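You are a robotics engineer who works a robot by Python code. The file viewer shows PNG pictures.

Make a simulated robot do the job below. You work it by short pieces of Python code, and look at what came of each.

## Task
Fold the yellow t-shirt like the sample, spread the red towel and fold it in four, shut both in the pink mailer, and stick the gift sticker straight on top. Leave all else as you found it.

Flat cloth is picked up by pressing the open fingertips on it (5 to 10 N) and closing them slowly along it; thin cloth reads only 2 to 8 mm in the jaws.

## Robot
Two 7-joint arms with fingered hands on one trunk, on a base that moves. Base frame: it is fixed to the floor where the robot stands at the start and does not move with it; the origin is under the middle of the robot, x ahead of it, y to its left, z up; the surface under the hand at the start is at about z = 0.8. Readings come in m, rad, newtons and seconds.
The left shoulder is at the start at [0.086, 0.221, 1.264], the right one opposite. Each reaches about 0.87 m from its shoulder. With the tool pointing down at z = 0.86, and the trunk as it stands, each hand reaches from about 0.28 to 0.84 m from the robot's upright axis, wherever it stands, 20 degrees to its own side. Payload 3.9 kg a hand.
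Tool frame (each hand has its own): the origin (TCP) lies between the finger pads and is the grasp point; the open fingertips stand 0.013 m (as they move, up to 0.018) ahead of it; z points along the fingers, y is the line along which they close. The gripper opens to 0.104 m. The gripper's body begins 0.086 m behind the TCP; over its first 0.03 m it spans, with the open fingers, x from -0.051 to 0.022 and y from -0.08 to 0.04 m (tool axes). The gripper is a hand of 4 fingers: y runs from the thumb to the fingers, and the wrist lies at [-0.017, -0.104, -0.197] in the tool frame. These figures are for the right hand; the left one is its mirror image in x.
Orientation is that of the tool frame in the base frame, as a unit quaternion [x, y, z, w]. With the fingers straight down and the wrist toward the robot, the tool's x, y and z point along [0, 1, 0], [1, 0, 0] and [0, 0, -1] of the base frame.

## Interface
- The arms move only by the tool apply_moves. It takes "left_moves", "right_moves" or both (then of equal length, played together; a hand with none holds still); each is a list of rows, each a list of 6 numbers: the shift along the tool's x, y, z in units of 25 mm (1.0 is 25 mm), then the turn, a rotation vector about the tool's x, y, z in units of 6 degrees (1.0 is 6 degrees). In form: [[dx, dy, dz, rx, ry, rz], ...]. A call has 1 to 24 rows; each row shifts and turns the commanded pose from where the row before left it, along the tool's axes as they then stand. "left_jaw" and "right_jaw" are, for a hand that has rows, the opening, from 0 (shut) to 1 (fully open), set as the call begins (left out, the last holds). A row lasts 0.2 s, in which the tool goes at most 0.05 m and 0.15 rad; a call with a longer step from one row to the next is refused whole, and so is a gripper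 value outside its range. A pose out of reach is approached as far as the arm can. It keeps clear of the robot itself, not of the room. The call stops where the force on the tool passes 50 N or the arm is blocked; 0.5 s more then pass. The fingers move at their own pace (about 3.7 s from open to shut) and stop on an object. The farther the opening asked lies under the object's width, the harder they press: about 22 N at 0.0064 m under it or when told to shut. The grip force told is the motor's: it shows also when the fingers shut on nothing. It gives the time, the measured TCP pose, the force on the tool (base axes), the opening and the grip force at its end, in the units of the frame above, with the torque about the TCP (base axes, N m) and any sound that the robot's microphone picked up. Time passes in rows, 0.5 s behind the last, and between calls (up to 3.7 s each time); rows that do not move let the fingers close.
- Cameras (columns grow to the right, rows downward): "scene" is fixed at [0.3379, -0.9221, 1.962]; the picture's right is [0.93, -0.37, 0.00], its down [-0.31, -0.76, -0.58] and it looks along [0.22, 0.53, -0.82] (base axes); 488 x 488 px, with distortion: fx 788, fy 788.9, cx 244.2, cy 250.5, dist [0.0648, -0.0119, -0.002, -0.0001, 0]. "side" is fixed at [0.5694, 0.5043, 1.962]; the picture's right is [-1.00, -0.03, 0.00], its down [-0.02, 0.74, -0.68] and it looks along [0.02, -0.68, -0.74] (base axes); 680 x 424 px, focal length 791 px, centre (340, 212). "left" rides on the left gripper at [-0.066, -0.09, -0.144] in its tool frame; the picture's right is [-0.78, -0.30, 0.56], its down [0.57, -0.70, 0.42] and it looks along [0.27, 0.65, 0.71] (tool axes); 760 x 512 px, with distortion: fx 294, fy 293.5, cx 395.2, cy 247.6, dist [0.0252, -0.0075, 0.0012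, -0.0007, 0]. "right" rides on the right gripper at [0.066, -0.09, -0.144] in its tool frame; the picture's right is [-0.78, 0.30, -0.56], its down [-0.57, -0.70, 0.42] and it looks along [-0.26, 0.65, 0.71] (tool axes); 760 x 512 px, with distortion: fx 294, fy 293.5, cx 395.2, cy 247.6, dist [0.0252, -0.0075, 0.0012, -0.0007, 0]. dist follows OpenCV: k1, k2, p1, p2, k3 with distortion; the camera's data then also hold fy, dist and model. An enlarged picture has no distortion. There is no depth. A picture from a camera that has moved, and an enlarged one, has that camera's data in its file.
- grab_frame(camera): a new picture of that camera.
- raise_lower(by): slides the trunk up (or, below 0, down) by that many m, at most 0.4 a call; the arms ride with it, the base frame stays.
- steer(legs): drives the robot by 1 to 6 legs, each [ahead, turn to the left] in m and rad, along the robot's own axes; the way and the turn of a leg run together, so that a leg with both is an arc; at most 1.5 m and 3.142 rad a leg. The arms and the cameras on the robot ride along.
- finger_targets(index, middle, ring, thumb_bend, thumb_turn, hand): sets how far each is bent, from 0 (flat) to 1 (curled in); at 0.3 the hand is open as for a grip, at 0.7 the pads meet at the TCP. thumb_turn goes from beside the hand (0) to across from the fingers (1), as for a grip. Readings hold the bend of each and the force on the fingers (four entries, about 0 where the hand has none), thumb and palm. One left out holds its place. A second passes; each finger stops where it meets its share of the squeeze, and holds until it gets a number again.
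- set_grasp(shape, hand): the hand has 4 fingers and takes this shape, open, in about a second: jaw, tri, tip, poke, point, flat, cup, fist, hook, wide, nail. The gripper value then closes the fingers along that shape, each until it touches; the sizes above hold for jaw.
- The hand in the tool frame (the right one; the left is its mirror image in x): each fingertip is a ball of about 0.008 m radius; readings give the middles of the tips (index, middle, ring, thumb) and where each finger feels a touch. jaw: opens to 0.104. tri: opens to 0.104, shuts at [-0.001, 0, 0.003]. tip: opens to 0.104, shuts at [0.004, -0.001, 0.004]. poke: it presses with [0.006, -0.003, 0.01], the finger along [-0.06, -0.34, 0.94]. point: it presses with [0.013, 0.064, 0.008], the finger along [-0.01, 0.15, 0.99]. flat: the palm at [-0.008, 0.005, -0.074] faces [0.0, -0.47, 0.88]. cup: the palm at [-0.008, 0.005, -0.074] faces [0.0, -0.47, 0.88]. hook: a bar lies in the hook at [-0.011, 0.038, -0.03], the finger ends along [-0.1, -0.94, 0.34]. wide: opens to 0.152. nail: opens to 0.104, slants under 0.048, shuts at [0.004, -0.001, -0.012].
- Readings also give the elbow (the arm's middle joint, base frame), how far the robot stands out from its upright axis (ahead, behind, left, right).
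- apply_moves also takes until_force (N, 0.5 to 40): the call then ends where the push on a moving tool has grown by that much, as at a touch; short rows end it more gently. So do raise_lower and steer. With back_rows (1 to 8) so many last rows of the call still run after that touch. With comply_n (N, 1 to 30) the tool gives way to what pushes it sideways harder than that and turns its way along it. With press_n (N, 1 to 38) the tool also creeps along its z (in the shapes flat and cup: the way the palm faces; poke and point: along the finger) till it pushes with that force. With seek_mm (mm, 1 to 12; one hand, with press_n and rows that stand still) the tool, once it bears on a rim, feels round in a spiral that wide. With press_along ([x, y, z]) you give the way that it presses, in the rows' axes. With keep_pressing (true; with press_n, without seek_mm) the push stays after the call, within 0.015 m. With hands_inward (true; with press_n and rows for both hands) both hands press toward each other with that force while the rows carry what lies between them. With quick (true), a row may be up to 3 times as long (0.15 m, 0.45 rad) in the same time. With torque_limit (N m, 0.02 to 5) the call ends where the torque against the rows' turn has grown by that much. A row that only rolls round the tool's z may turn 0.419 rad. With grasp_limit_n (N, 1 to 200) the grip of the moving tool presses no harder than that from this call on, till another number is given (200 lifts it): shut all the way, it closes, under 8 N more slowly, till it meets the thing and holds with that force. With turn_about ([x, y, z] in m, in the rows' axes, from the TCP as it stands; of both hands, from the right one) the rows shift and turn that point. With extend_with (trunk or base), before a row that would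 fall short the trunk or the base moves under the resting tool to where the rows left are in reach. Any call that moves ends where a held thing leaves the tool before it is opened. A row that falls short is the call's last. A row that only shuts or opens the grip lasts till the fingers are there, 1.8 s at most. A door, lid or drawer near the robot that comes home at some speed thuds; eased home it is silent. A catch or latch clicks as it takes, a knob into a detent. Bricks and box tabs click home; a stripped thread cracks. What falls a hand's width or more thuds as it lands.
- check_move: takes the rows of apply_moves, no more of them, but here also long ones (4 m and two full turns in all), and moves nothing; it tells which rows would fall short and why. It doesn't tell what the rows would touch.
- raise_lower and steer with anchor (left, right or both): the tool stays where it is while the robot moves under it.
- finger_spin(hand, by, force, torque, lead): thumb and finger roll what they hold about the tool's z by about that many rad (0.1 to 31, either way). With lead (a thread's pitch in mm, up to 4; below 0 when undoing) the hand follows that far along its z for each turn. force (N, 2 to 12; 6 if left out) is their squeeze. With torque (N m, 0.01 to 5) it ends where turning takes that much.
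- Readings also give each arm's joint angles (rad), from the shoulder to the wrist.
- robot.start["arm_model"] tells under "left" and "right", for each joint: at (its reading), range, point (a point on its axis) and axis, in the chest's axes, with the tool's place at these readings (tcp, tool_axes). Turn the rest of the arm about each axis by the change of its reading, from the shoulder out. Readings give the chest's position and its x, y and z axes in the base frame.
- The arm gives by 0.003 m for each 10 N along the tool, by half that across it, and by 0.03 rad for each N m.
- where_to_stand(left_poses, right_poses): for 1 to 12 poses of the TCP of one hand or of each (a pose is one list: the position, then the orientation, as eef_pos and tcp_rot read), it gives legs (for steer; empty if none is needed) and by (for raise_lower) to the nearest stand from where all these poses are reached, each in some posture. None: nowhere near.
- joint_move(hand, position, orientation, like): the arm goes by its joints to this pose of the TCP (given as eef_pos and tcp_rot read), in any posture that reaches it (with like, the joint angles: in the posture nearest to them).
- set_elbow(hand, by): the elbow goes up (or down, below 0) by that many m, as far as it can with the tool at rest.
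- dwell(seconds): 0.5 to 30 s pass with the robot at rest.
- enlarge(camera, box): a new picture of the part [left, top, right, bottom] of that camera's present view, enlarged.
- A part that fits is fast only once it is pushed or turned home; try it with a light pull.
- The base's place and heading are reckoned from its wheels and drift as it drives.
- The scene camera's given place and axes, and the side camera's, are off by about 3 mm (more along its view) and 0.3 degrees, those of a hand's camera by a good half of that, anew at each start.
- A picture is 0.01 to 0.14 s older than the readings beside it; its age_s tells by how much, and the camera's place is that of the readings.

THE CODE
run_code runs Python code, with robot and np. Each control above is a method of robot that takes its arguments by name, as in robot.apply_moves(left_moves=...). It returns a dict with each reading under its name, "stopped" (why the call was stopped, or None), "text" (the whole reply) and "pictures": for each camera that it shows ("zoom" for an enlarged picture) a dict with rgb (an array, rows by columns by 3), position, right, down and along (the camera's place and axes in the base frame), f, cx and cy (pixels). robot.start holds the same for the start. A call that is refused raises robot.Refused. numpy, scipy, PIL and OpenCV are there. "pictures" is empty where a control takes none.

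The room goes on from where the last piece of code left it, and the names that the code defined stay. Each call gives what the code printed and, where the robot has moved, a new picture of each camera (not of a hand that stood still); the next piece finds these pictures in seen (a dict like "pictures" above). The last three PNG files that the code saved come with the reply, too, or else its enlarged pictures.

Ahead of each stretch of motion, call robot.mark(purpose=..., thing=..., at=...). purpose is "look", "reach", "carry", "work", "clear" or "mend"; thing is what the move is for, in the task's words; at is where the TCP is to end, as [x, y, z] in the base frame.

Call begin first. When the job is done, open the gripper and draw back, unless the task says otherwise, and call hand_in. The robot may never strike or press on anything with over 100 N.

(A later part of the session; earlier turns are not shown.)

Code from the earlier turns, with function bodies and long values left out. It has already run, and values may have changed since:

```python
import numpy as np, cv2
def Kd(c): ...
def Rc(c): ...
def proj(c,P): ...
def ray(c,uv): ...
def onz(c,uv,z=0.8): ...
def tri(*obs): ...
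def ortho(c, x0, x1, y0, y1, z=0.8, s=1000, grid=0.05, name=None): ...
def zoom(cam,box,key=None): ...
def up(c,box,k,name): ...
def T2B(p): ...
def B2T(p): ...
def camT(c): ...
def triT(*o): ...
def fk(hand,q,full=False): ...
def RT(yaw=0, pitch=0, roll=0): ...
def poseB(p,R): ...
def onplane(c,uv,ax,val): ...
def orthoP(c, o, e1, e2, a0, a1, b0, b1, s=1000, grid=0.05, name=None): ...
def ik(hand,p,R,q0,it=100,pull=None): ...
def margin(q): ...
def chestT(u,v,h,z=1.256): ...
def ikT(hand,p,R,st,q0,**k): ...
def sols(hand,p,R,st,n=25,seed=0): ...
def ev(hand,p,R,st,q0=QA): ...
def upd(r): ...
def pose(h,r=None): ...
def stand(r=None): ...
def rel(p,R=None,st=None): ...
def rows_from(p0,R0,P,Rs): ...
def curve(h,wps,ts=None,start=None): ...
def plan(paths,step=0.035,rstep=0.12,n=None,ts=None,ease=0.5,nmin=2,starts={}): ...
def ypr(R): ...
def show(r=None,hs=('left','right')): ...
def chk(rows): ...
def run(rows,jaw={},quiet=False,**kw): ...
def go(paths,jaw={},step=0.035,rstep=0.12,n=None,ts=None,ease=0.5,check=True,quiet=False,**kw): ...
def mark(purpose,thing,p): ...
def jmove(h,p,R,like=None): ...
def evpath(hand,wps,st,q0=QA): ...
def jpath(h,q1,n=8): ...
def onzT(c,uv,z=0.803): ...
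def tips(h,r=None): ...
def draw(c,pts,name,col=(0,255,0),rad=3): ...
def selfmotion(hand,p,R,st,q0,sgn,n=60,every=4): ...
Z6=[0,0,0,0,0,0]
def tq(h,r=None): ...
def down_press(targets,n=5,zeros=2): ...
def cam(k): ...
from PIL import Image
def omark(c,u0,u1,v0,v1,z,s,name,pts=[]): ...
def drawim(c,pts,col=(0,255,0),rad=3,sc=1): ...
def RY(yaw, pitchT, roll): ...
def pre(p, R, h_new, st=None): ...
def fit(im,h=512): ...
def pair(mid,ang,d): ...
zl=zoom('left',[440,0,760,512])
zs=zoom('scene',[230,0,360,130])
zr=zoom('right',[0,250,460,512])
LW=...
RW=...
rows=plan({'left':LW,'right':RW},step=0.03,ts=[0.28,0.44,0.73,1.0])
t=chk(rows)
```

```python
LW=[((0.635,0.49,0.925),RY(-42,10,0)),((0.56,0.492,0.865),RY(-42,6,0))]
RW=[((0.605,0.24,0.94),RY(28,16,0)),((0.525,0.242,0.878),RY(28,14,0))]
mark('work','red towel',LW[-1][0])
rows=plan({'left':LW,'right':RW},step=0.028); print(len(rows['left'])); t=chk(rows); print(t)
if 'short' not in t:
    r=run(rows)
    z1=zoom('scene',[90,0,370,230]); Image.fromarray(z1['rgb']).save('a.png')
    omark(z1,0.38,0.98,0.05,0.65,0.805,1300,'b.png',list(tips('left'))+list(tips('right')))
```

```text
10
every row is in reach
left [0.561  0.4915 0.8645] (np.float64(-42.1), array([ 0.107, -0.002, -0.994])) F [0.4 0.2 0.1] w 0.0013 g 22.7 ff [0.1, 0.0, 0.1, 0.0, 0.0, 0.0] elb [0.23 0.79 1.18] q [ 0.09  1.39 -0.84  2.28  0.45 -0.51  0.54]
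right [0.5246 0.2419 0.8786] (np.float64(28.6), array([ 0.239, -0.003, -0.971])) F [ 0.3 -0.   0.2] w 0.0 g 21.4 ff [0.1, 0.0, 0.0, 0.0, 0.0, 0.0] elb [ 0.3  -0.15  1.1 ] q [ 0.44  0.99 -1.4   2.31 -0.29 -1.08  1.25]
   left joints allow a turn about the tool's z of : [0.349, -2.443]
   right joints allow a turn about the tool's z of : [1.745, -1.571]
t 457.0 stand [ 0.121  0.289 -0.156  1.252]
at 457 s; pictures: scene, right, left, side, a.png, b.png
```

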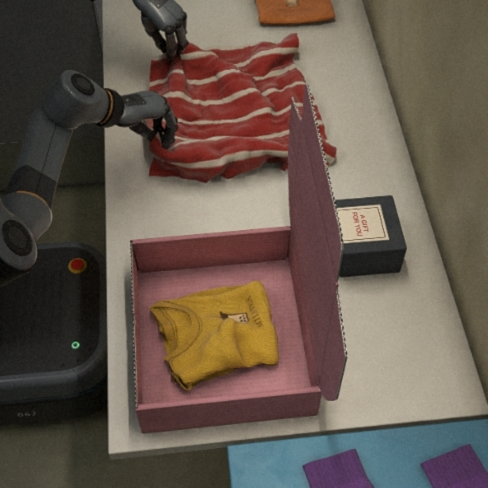

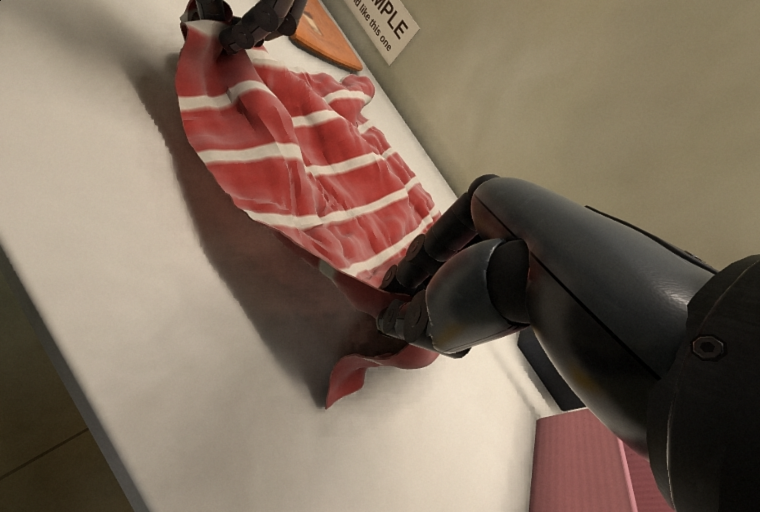

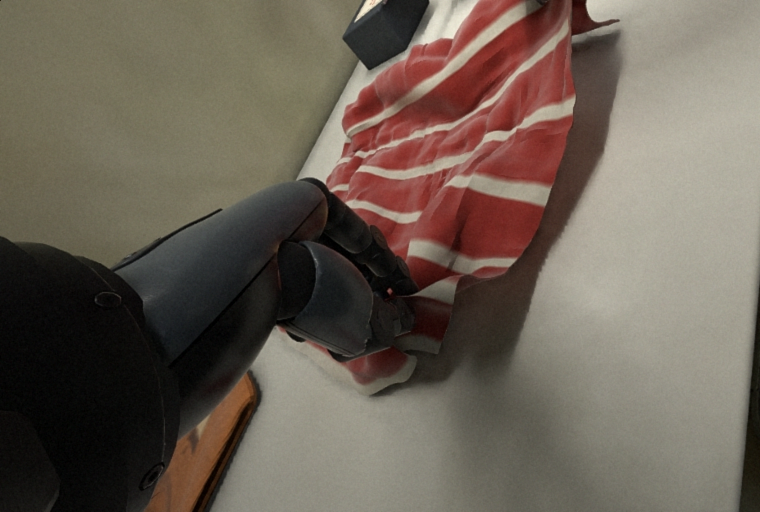

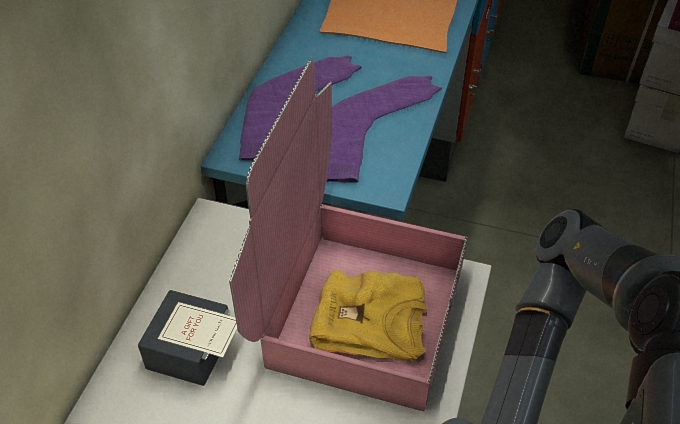

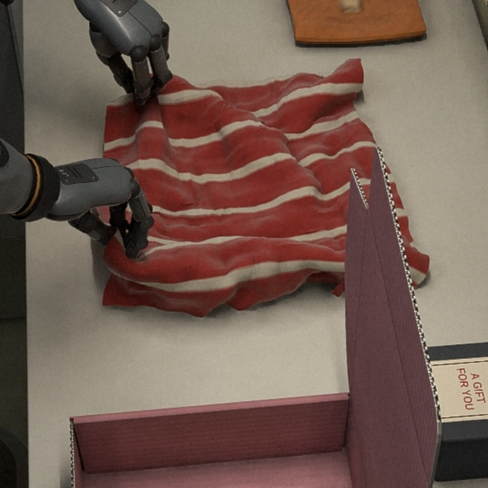

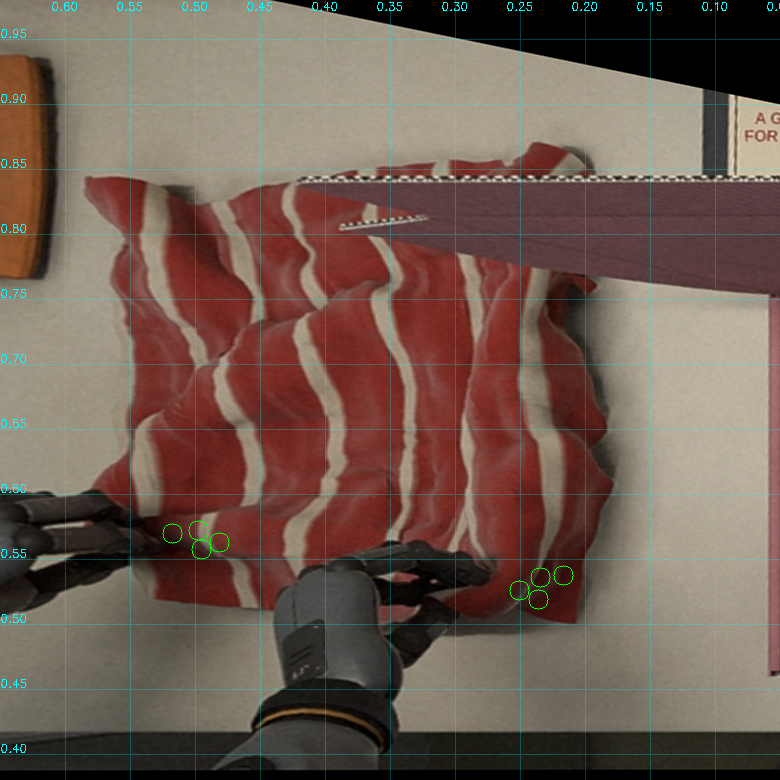

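```python
RW=[((0.518,0.205,0.868),RY(14,15,0)),((0.512,0.168,0.852),RY(4,16,0))]
mark('work','red towel',RW[-1][0])
rows=plan({'right':RW},step=0.012); rows={'right':[Z6]*2+rows['right']}; print(len(rows['right'])); t=chk(rows); print(t)
if 'short' not in t:
    r=run(rows,grasp_limit_n=1.5,until_force=6)
    z1=zoom('scene',[90,0,370,230]); Image.fromarray(z1['rgb']).save('a.png')
    zr=zoom('right',[260,220,540,430]); Image.fromarray(zr['rgb']).save('b.png')
```

```text
11
every row is in reach
STOPPED: stopped in row 9 (right hand): the force on the tool changed by as much as was asked; the commanded pose now lies on the row's line, as far along as the tool got
left [0.5605 0.4879 0.8654] (np.float64(-42.3), array([ 0.103, -0.011, -0.995])) F [-0.2 -2.6  0.3] w 0.0004 g 22.4 ff [0.0, 0.0, 0.0, 0.0, 0.1, 0.0] elb [0.23 0.79 1.18] q [ 0.09  1.38 -0.84  2.28  0.45 -0.51  0.53]
right [0.5161 0.1949 0.8636] (np.float64(10.7), array([ 0.268,  0.003, -0.963])) F [0.6 2.4 0.5] w 0.0 g 1.7 ff [0.0, 0.1, 0.0, 0.0, 0.0, 0.0] elb [ 0.26 -0.16  1.09] q [ 0.25  1.02 -1.34  2.29 -0.5  -1.17  1.52]
   right joints allow a turn about the tool's z of : [1.745, -1.745]
   stopped in row 9 (right hand) : the force on the tool changed by as much as was asked; the commanded pose now lies on the row's line, as far along as the tool got
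t 460.8 stand [ 0.121  0.289 -0.156  1.252]
at 461 s; pictures: scene, right, left, side, a.png, b.png
```

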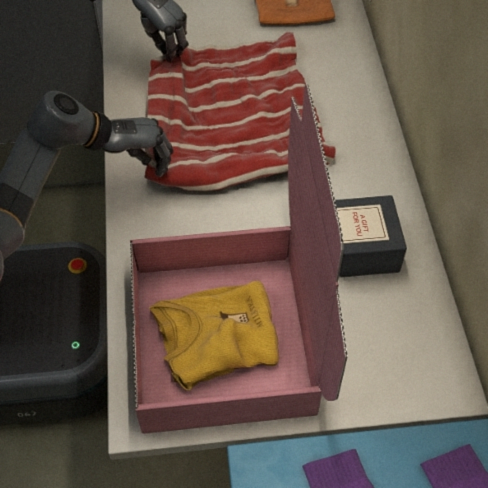

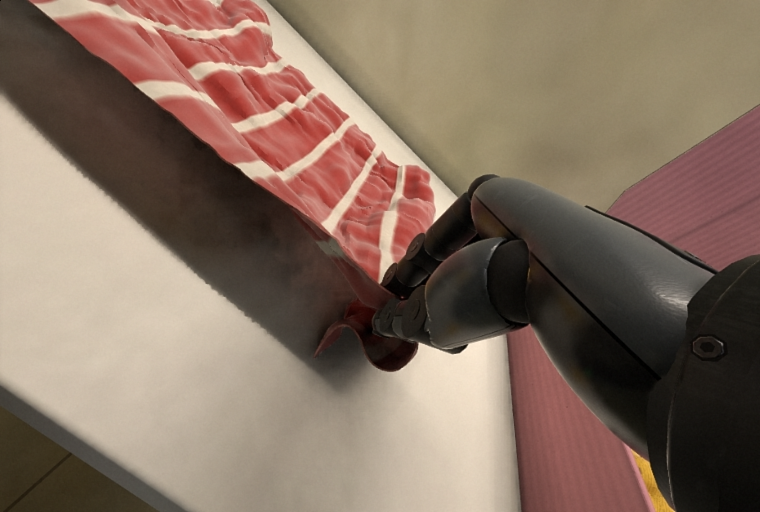

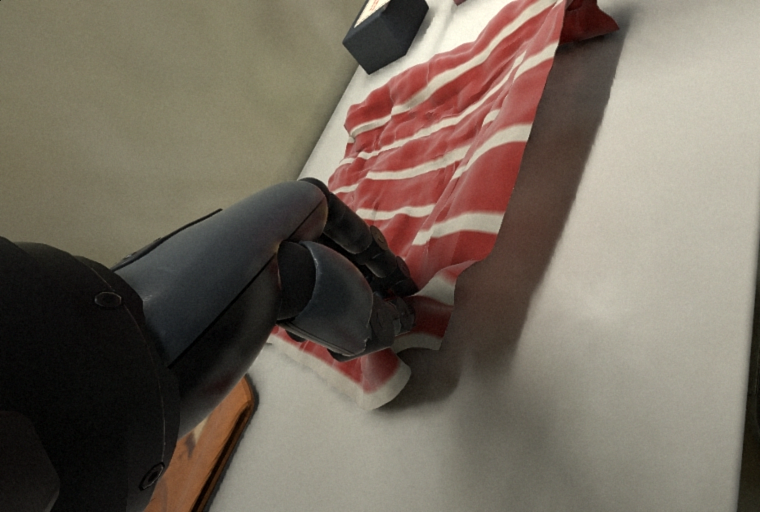

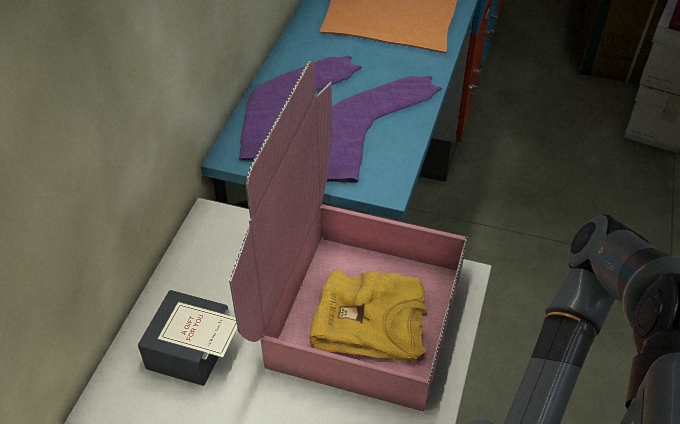

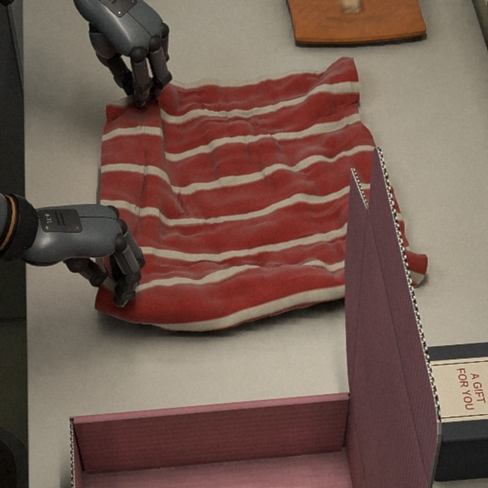

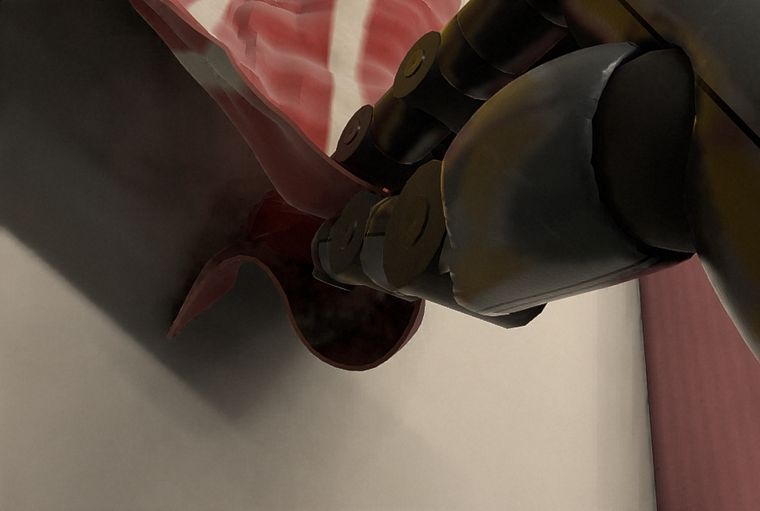

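```python
zl=zoom('left',[380,0,660,370]); Image.fromarray(np.clip(zl['rgb']*1.4,0,255).astype('uint8')).save('a.png')
zr=zoom('right',[0,0,460,400]); Image.fromarray(np.clip(zr['rgb']*1.3,0,255).astype('uint8')).save('b.png')
zs=zoom('scene',[125,30,295,200]); Image.fromarray(np.clip(zs['rgb']*1.3,0,255).astype('uint8')).save('c.png')
```

```text
at 461 s; pictures: a.png, b.png, c.png
```

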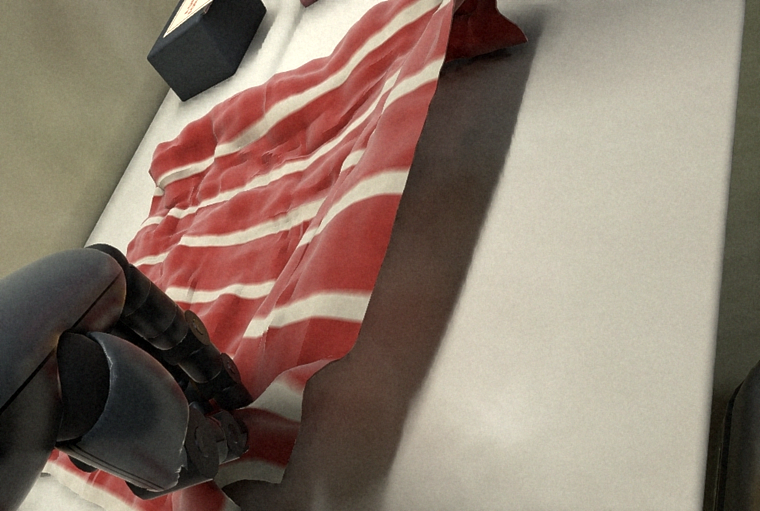

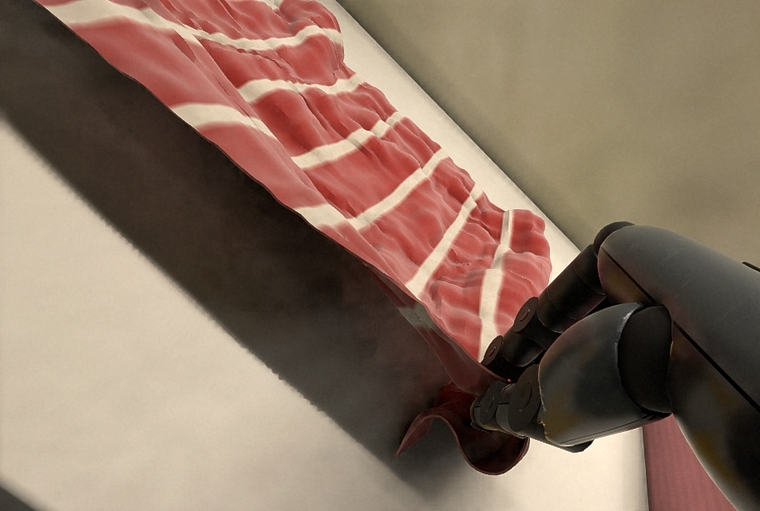

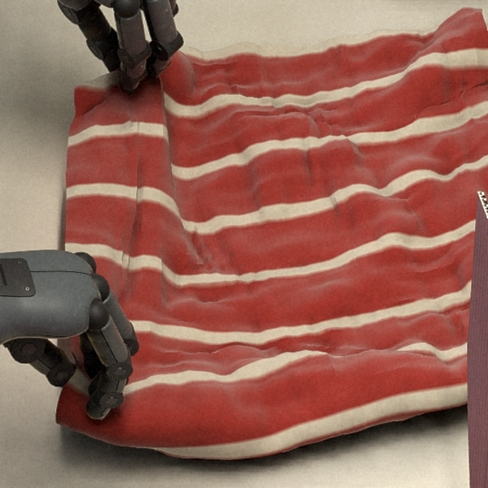

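```python
print('s3',triT((zl,(366,308)),(zs,(68,141)),(zr,(62,16))))
print('s4',triT((zl,(406,182)),(zs,(66,191)),(zr,(182,116))))
print('s5',triT((zl,(441,68)),(zs,(65,249)),(zr,(305,216))))
print('A',triT((zl,(527,40)),(zr,(397,456))))
print('B',triT((zl,(282,482)),(zs,(77,86))))
print('far s7',triT((zl,(160,185)),(zr,(510,210))), 'far s8?', triT((zl,(152,150)),(zr,(540,212))))
print('far s6',triT((zl,(145,222)),(zr,(478,190))))
print(tips('right').round(3))
omark(zoom('scene',[90,0,370,230]),0.38,0.98,0.05,0.65,0.805,1300,'b.png',list(tips('left'))+list(tips('right')))
```

```text
s3 (array([0.5158, 0.4233, 0.8551]), [0.0033, 0.0035, 0.0021])
s4 (array([0.5128, 0.3651, 0.862 ]), [0.0033, 0.003, 0.0019])
s5 (array([0.5112, 0.3044, 0.8677]), [0.0034, 0.0039, 0.0018])
A (array([0.5055, 0.2015, 0.7981]), [0.0022, 0.0022])
B (array([0.5285, 0.4974, 0.8434]), [0.0085, 0.0085])
far s7 (array([0.8314, 0.2574, 0.8244]), [0.001, 0.001]) far s8? (array([0.835 , 0.23  , 0.8489]), [0.0002, 0.0002])
far s6 (array([0.8371, 0.3017, 0.8141]), [0.0019, 0.0019])
[[0.523 0.203 0.86 ]
 [0.523 0.185 0.86 ]
 [0.521 0.167 0.865]
 [0.508 0.194 0.857]]
at 461 s; pictures: b.png
```

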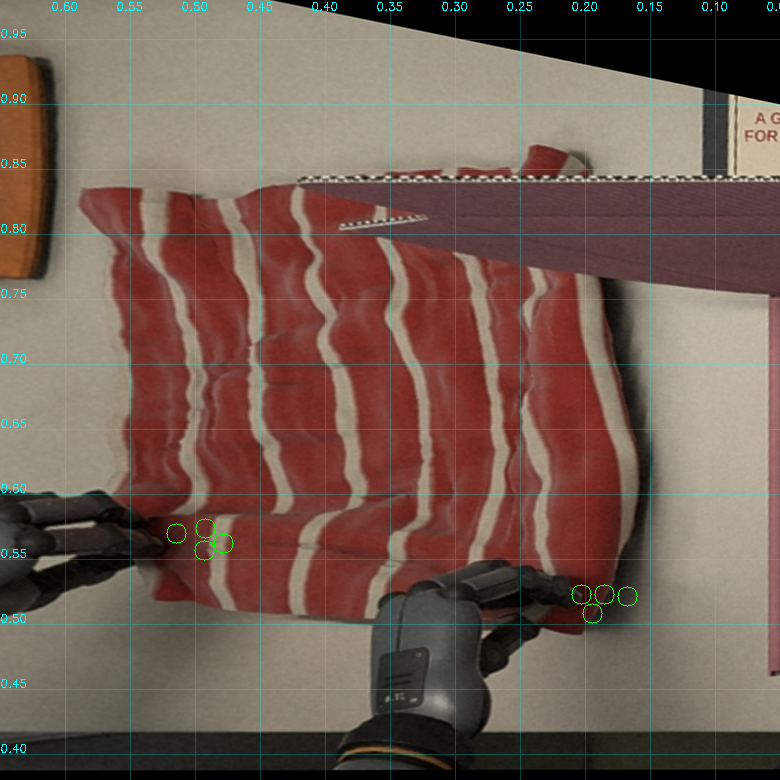

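```python
def at_thumb(p,R,w): return np.array(p)-R@np.array([0,-(w/2+0.008),0.005])
R1=RY(8,27,0); R2=RY(5,28,0)
RW=[(at_thumb((0.526,0.193,0.850),R1,0.03),R1),(at_thumb((0.526,0.155,0.843),R2,0.03),R2),(at_thumb((0.524,0.115,0.837),R2,0.03),R2)]
mark('mend','red towel',RW[-1][0])
rows=plan({'right':RW},n=16,ts=[0.42,0.72,1.0],ease=0.2); t=chk(rows); print(t)
if 'short' not in t:
    r=run(rows,jaw={'right':0.29},grasp_limit_n=200); print(tips('right').round(3))
    z1=zoom('scene',[90,0,370,230]); Image.fromarray(z1['rgb']).save('a.png')
    zr=zoom('right',[260,220,540,430]); Image.fromarray(zr['rgb']).save('b.png')
```

```text
every row is in reach
left [0.5605 0.4888 0.8653] (np.float64(-42.3), array([ 0.104, -0.009, -0.995])) F [0.3 0.2 0.2] w 0.0004 g 22.3 ff [0.0, 0.0, 0.0, 0.0, 0.0, 0.0] elb [0.23 0.79 1.18] q [ 0.09  1.39 -0.84  2.28  0.45 -0.51  0.54]
right [0.5434 0.1165 0.8526] (np.float64(6.4), array([ 0.469, -0.001, -0.883])) F [ 0.1 -0.5  0.7] w 0.0319 g 0.0 ff [0.0, 0.0, 0.1, 0.1, 0.0, 0.0] elb [ 0.23 -0.19  1.12] q [ 0.13  1.2  -1.26  2.15 -0.87 -1.01  1.9 ]
   right joints allow a turn about the tool's z of : [2.443, -5.934]
t 464.9 stand [ 0.121  0.289 -0.156  1.251]
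[[0.564 0.128 0.859]
 [0.566 0.108 0.861]
 [0.568 0.088 0.863]
 [0.524 0.114 0.838]]
at 465 s; pictures: scene, right, side, a.png, b.png
```

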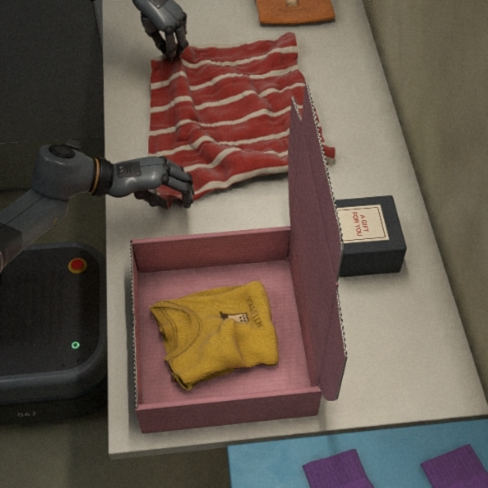

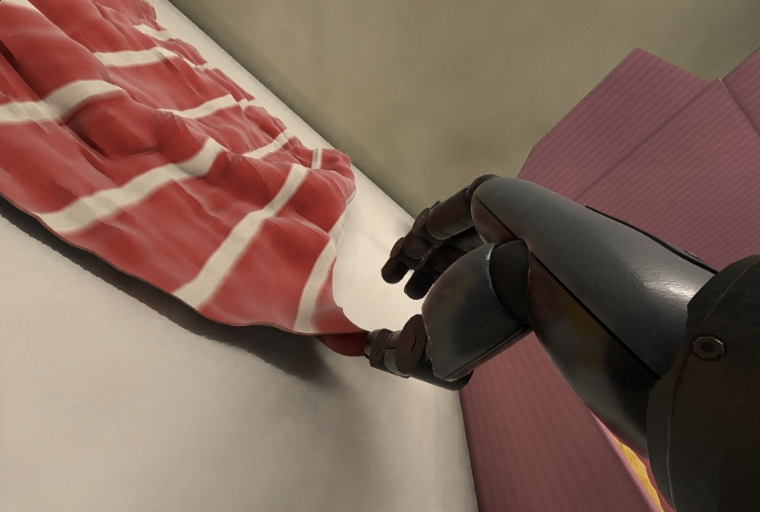

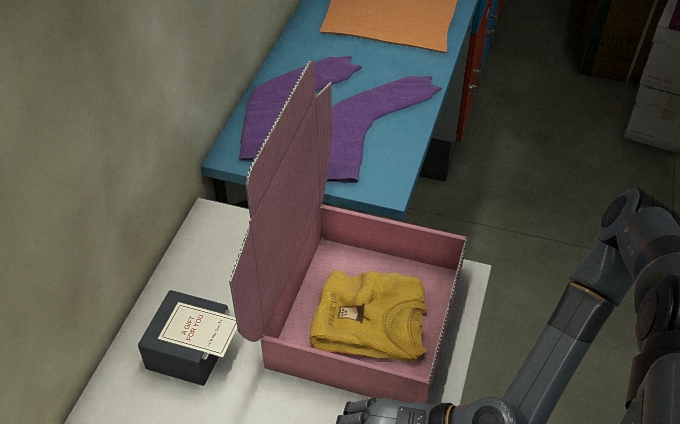

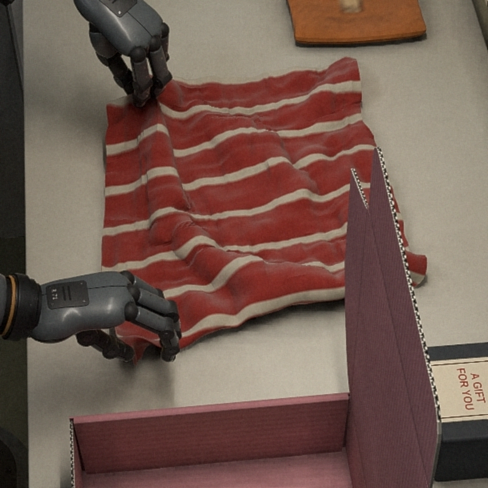

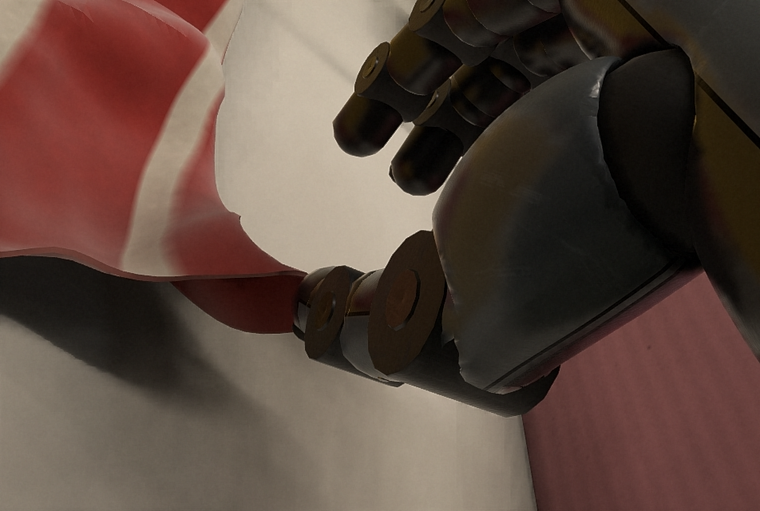

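```python
zr=zoom('right',[300,270,430,380]); Image.fromarray(np.clip(zr['rgb']*1.5,0,255).astype('uint8')).save('a.png')
zs=zoom('scene',[135,165,215,225]); Image.fromarray(np.clip(zs['rgb']*1.5,0,255).astype('uint8')).save('b.png')
zl=zoom('left',[480,0,640,110]); Image.fromarray(np.clip(zl['rgb']*1.2,0,255).astype('uint8')).save('c.png')
```

```text
at 465 s; pictures: a.png, b.png, c.png
```

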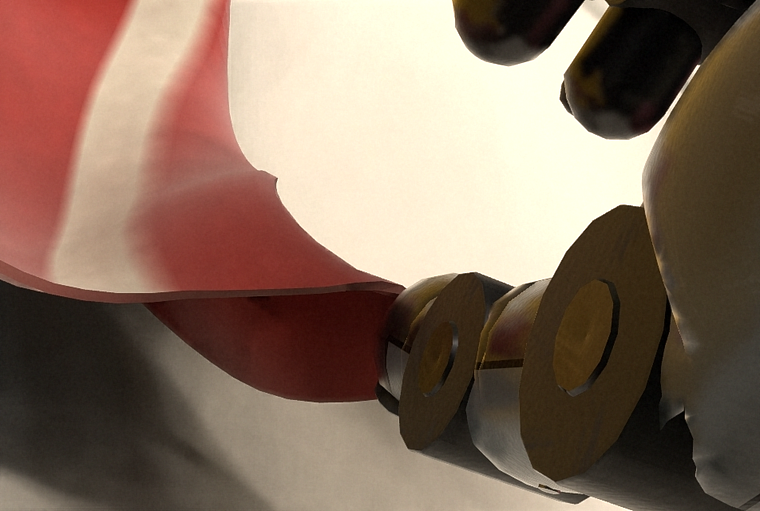

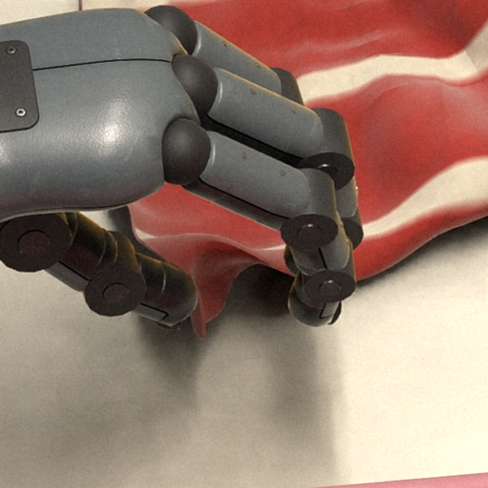

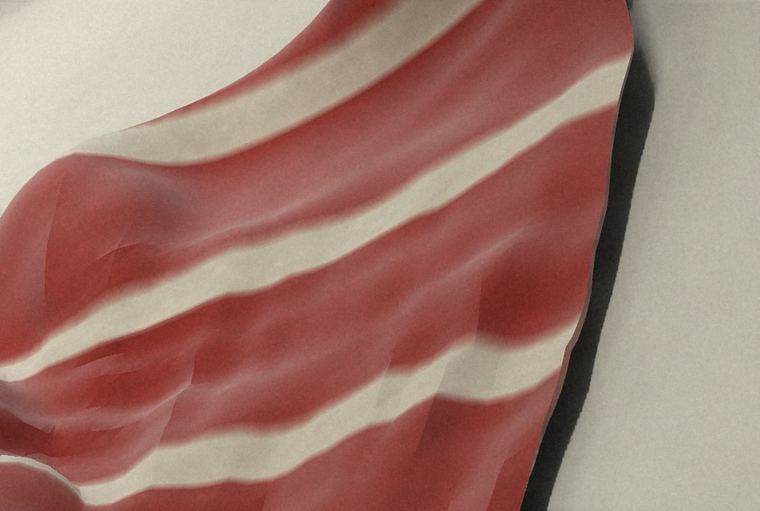

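```python
print('hem s8',triT((zr,(112,297)),(zs,(160,240))))
print('hem near thumb',triT((zr,(400,287)),(zs,(194,275))))
def ray(c,uv):
    a=onzT(c,uv,0.80)[0]; b=onzT(c,uv,0.85)[0]; return a,b
print('A ray',[onzT(zs,(203,335),z).round(3) for z in (0.81,0.82,0.83,0.84)])
print('low edge', [onzT(zr,(330,402),z).round(3) for z in (0.805,0.815,0.825)])
print('hem', [onzT(zr,(400,287),z).round(3) for z in (0.835,0.845,0.855)])
print(proj(zr,T2B(tips('right'))).round(0),proj(zs,T2B(tips('right'))).round(0))
```

```text
hem s8 (array([0.5223, 0.1467, 0.8187]), [0.0008, 0.0008])
hem near thumb (array([0.5329, 0.1183, 0.8363]), [0.0, 0.0])
Traceback (most recent call last):
  File "code2", line 23, in onz
    D=ray(c,uv); t=(z-c['position'][2])/D[:,2]
  File "code170", line 5, in ray
    a=onzT(c,uv,0.80)[0]; b=onzT(c,uv,0.85)[0]; return a,b
      ~~~~^^^^^^^^^^^
  File "code21", line 3, in onzT
    def onzT(c,uv,z=0.803): return B2T(onz(c,uv,z))
                                       ~~~^^^^^^^^
  File "code2", line 23, in onz
    D=ray(c,uv); t=(z-c['position'][2])/D[:,2]
RecursionError: maximum recursion depth exceeded
at 465 s; pictures: none, as the robot has not moved
```

```python
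def ray(c,uv):
    K,d=Kd(c)
    p=cv2.undistortPointsIter(np.array(uv,float).reshape(-1,1,2),K,d,None,None,(3,50,1e-9)).reshape(-1,2)
    D=np.c_[p,np.ones(len(p))]@Rc(c)
    return D/np.linalg.norm(D,axis=1)[:,None]
print('A ray',[onzT(zs,(203,335),z).round(3) for z in (0.81,0.82,0.83,0.84)])
print('low edge', [onzT(zr,(330,402),z).round(3) for z in (0.805,0.815,0.825)])
print('low edge2', [onzT(zr,(378,400),z).round(3) for z in (0.805,0.815,0.825)])
print('hem', [onzT(zr,(400,287),z).round(3) for z in (0.835,0.845,0.855)])
print(proj(zr,T2B(tips('right'))).round(0),proj(zs,T2B(tips('right'))).round(0))
```

```text
A ray [array([[0.533, 0.116, 0.81 ]]), array([[0.534, 0.108, 0.82 ]]), array([[0.534, 0.1  , 0.83 ]]), array([[0.534, 0.092, 0.84 ]])]
low edge [array([[0.546, 0.108, 0.805]]), array([[0.534, 0.113, 0.815]]), array([[0.522, 0.118, 0.825]])]
low edge2 [array([[0.552, 0.1  , 0.805]]), array([[0.54 , 0.106, 0.815]]), array([[0.527, 0.111, 0.825]])]
hem [array([[0.535, 0.118, 0.835]]), array([[0.52 , 0.123, 0.845]]), array([[0.506, 0.129, 0.855]])]
[[488.  13.]
 [597.  86.]
 [704. 150.]
 [426. 346.]] [[291. 193.]
 [303. 241.]
 [311. 286.]
 [163. 284.]]
at 465 s; pictures: none, as the robot has not moved
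```

```python
R3=RY(5,8,0)
RW=[(at_thumb((0.520,0.117,0.832),RY(5,18,0),0.032),RY(5,18,0)),(at_thumb((0.520,0.123,0.821),R3,0.032),R3)]
mark('reach','red towel',RW[-1][0])
r=go({'right':RW},n=6,quiet=True); show(r,('right',)); print(tips('right').round(3))
zr=zoom('right',[290,250,450,380]); Image.fromarray(np.clip(zr['rgb']*1.5,0,255).astype('uint8')).save('a.png')
zs=zoom('scene',[135,165,215,225]); Image.fromarray(np.clip(zs['rgb']*1.5,0,255).astype('uint8')).save('b.png')
```

```text
right [0.542  0.1264 0.8298] (np.float64(4.9), array([ 0.137,  0.005, -0.991])) F [ 0.1 -0.5  0.6] w 0.0319 g 0.1 ff [0.0, 0.0, 0.0, 0.0, 0.0, 0.0] elb [ 0.26 -0.19  1.13] q [ 0.29  1.18 -1.28  2.22 -0.28 -1.    1.61]
   right joints allow a turn about the tool's z of : [1.745, -6.109]
t 466.6 stand [ 0.121  0.289 -0.156  1.252]
[[0.564 0.137 0.829]
 [0.566 0.117 0.829]
 [0.568 0.098 0.831]
 [0.518 0.124 0.823]]
at 467 s; pictures: scene, right, side, a.png, b.png
```

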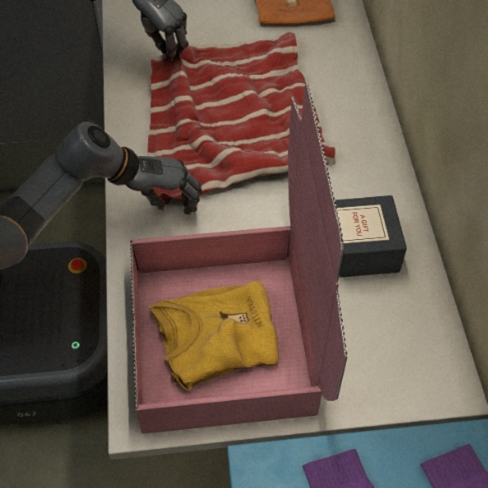

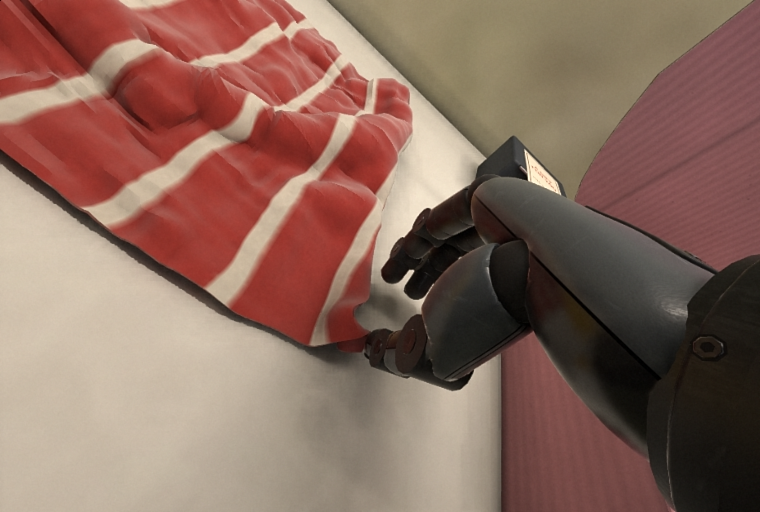

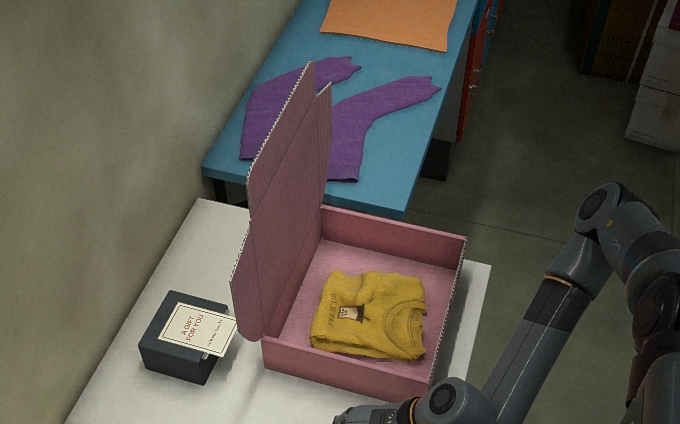

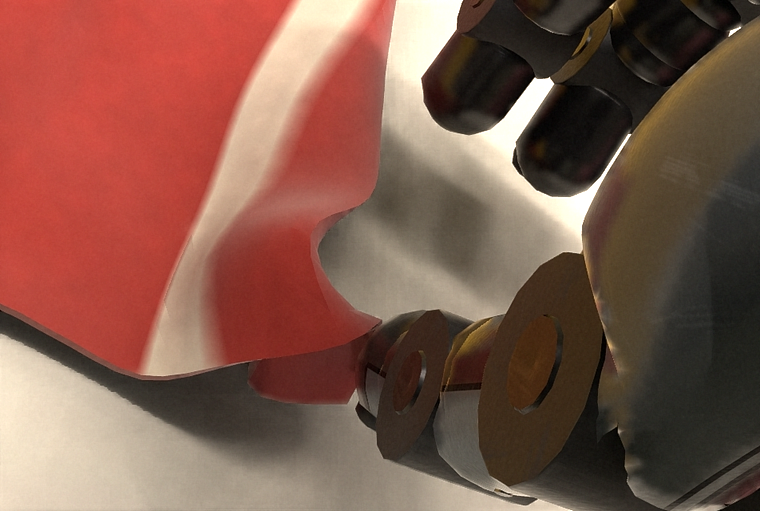

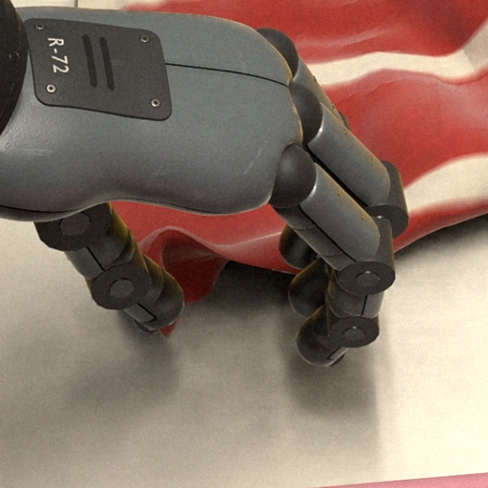

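```python
R4=RY(5,-6,0)
p1=at_thumb((0.520,0.129,0.818),R4,0.032); p2=at_thumb((0.526,0.130,0.814),RY(5,-1,0),0.004)
mark('reach','red towel',p2)
r=go({'right':[(p1,R4)]},n=4,quiet=True)
rows=plan({'right':[(p2,RY(5,-1,0))]},n=6,ease=0); rows['right']+=[Z6]
r=run(rows,jaw={'right':0.0},quiet=True); show(r,('right',)); print(tips('right').round(3))
zr=zoom('right',[290,250,450,380]); Image.fromarray(np.clip(zr['rgb']*1.5,0,255).astype('uint8')).save('a.png')
zs=zoom('scene',[135,165,215,225]); Image.fromarray(np.clip(zs['rgb']*1.5,0,255).astype('uint8')).save('b.png')
```

```text
right [0.536  0.1306 0.819 ] (np.float64(5.2), array([-0.018, -0.005, -1.   ])) F [ 0.2 -0.   0.5] w 0.0 g 2.0 ff [0.0, 0.1, 0.0, 0.0, 0.1, 0.0] elb [ 0.28 -0.18  1.13] q [ 0.38  1.17 -1.31  2.23 -0.02 -1.04  1.5 ]
   right joints allow a turn about the tool's z of : [1.222, -1.396]
t 469.7 stand [ 0.121  0.289 -0.156  1.253]
[[0.538 0.138 0.815]
 [0.539 0.12  0.815]
 [0.54  0.102 0.82 ]
 [0.528 0.13  0.816]]
at 470 s; pictures: scene, right, side, a.png, b.png
```

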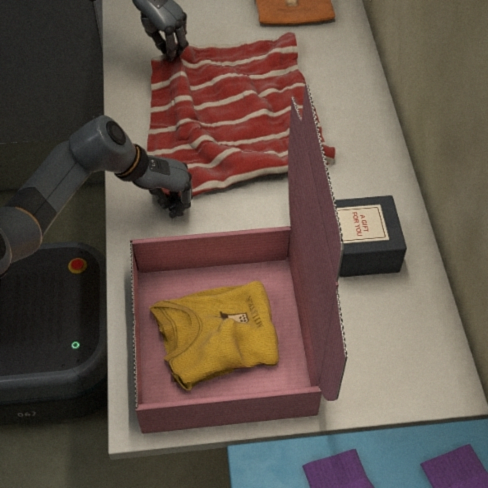

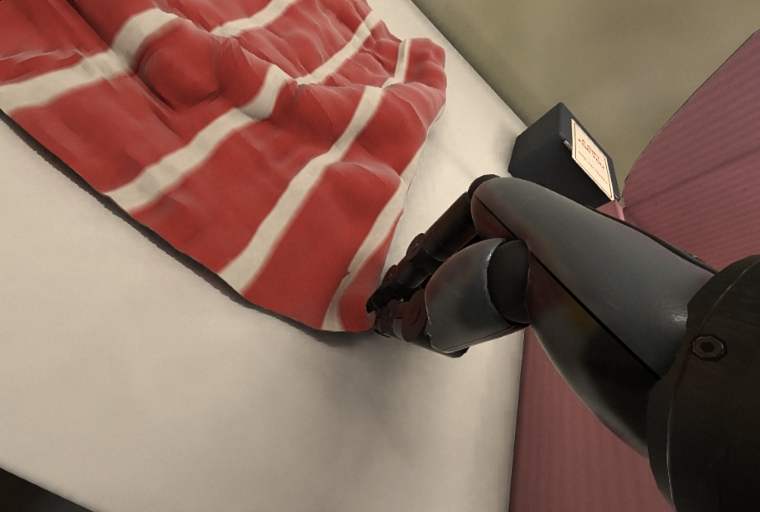

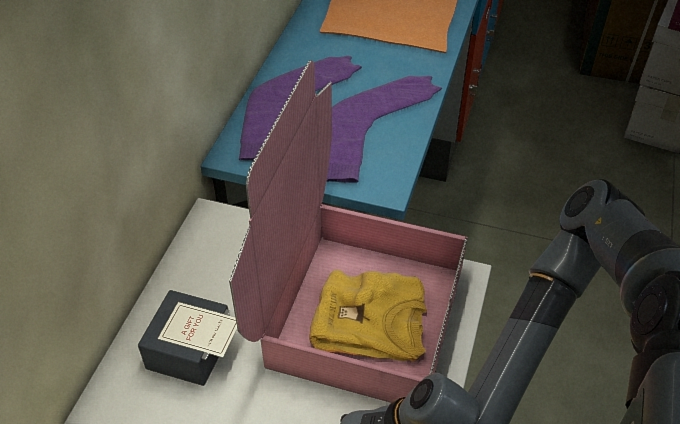

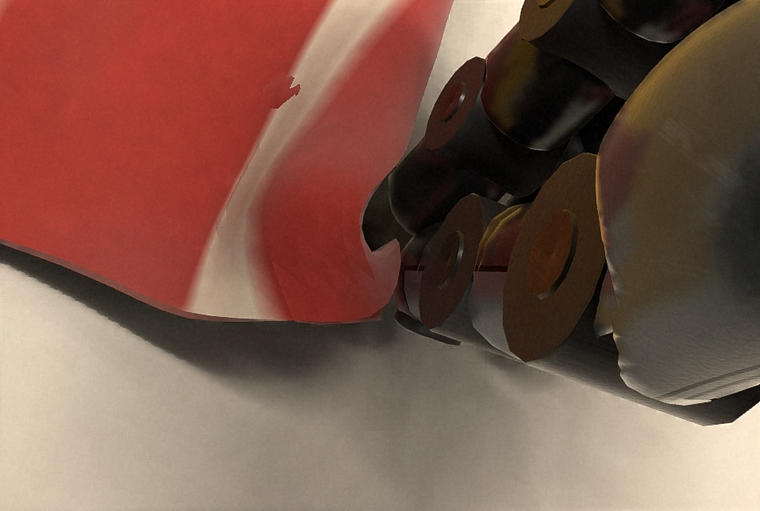

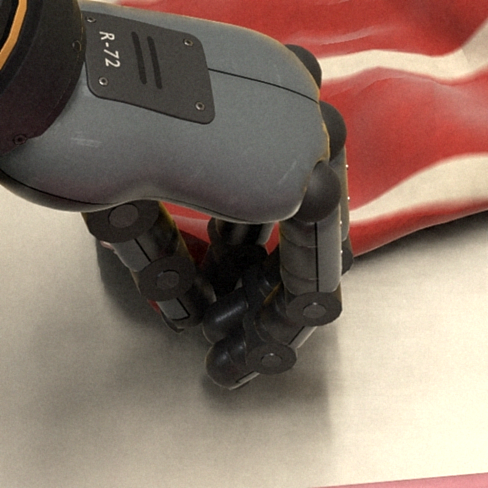

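```python
zr=zoom('right',[345,285,415,350]); Image.fromarray(np.clip(zr['rgb']*2.0,0,255).astype('uint8')).save('a.png')
zs=zoom('scene',[140,175,200,225]); Image.fromarray(np.clip(zs['rgb']*2.0,0,255).astype('uint8')).save('b.png')
print(proj(zr,T2B(tips('right'))).round(0),proj(zs,T2B(tips('right'))).round(0))
```

```text
[[384. 112.]
 [556. 234.]
 [756. 346.]
 [414. 276.]] [[243. 235.]
 [253. 295.]
 [258. 344.]
 [201. 265.]]
at 470 s; pictures: a.png, b.png
```

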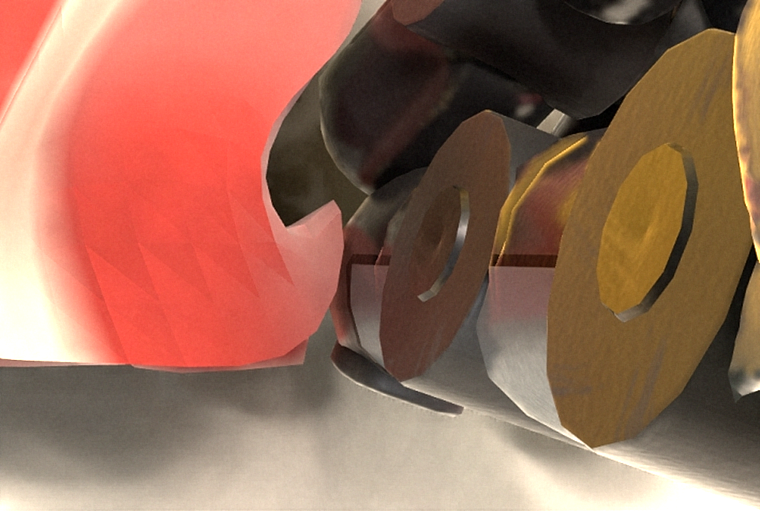

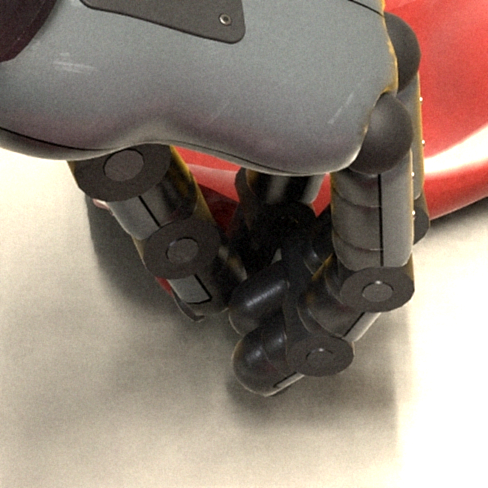

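```python
zr=zoom('right',[60,20,480,380]); Image.fromarray(np.clip(zr['rgb']*1.3,0,255).astype('uint8')).save('a.png')
zl=zoom('left',[380,0,660,220]); Image.fromarray(np.clip(zl['rgb']*1.3,0,255).astype('uint8')).save('b.png')
cr=cam('right')
im=omark(cr,0.44,0.90,0.05,0.45,0.812,1600,'c.png',list(tips('right')))
```

```text
at 470 s; pictures: a.png, b.png, c.png
```

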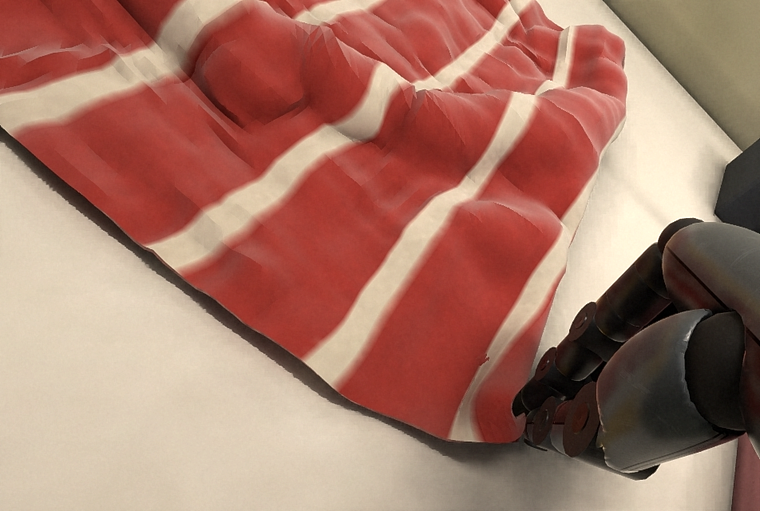

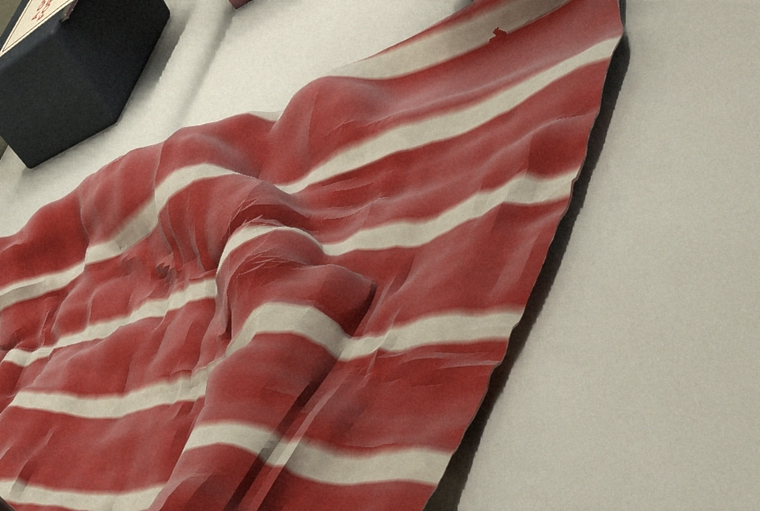

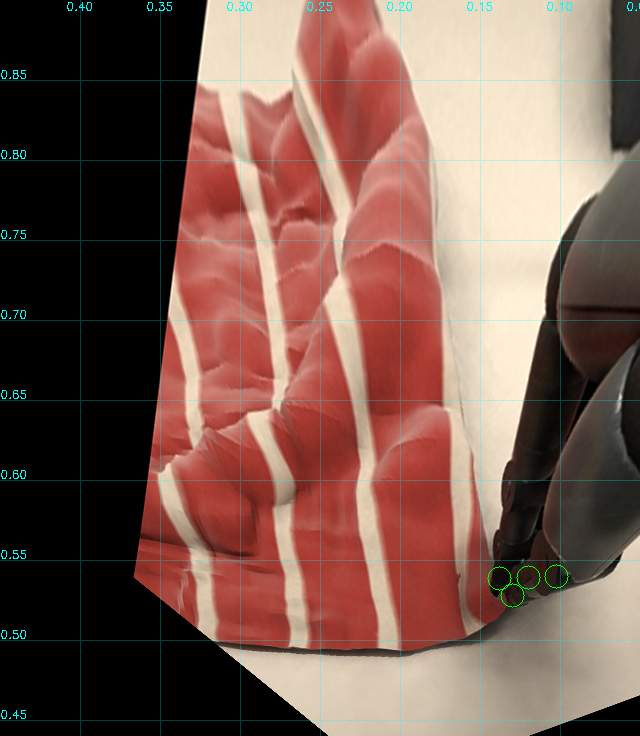

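```python
print('s7',triT((zr,(320,373)),(zl,(617,48))))
print('s6',triT((zr,(163,261)),(zl,(574,187))))
print('s5',triT((zr,(5,118)),(zl,(513,325))))
print('poke',triT((zr,(484,358)),(zl,(498,34))))
for z in (0.806,0.812,0.818): print(z,[onzT(zr,uv,z).round(3) for uv in [(400,420),(450,440),(470,442),(510,442),(523,420)]])
zs=zoom('scene',[130,150,210,225]); Image.fromarray(np.clip(zs['rgb']*1.6,0,255).astype('uint8')).save('b.png')
print(tips('right').round(3))
```

```text
s7 (array([0.5006, 0.2078, 0.807 ]), [0.0033, 0.0033])
s6 (array([0.5024, 0.2679, 0.8036]), [0.004, 0.004])
s5 (array([0.5085, 0.3259, 0.8058]), [0.0035, 0.0035])
poke (array([0.5494, 0.1624, 0.8025]), [0.003, 0.003])
0.806 [array([[0.5  , 0.176, 0.806]]), array([[0.505, 0.156, 0.806]]), array([[0.509, 0.149, 0.806]]), array([[0.519, 0.134, 0.806]]), array([[0.531, 0.134, 0.806]])]
0.812 [array([[0.498, 0.176, 0.812]]), array([[0.503, 0.157, 0.812]]), array([[0.507, 0.15 , 0.812]]), array([[0.517, 0.136, 0.812]]), array([[0.528, 0.136, 0.812]])]
0.818 [array([[0.496, 0.177, 0.818]]), array([[0.501, 0.159, 0.818]]), array([[0.504, 0.152, 0.818]]), array([[0.514, 0.138, 0.818]]), array([[0.525, 0.138, 0.818]])]
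[[0.538 0.138 0.815]
 [0.539 0.12  0.815]
 [0.54  0.102 0.82 ]
 [0.528 0.13  0.816]]
at 470 s; pictures: b.png
```

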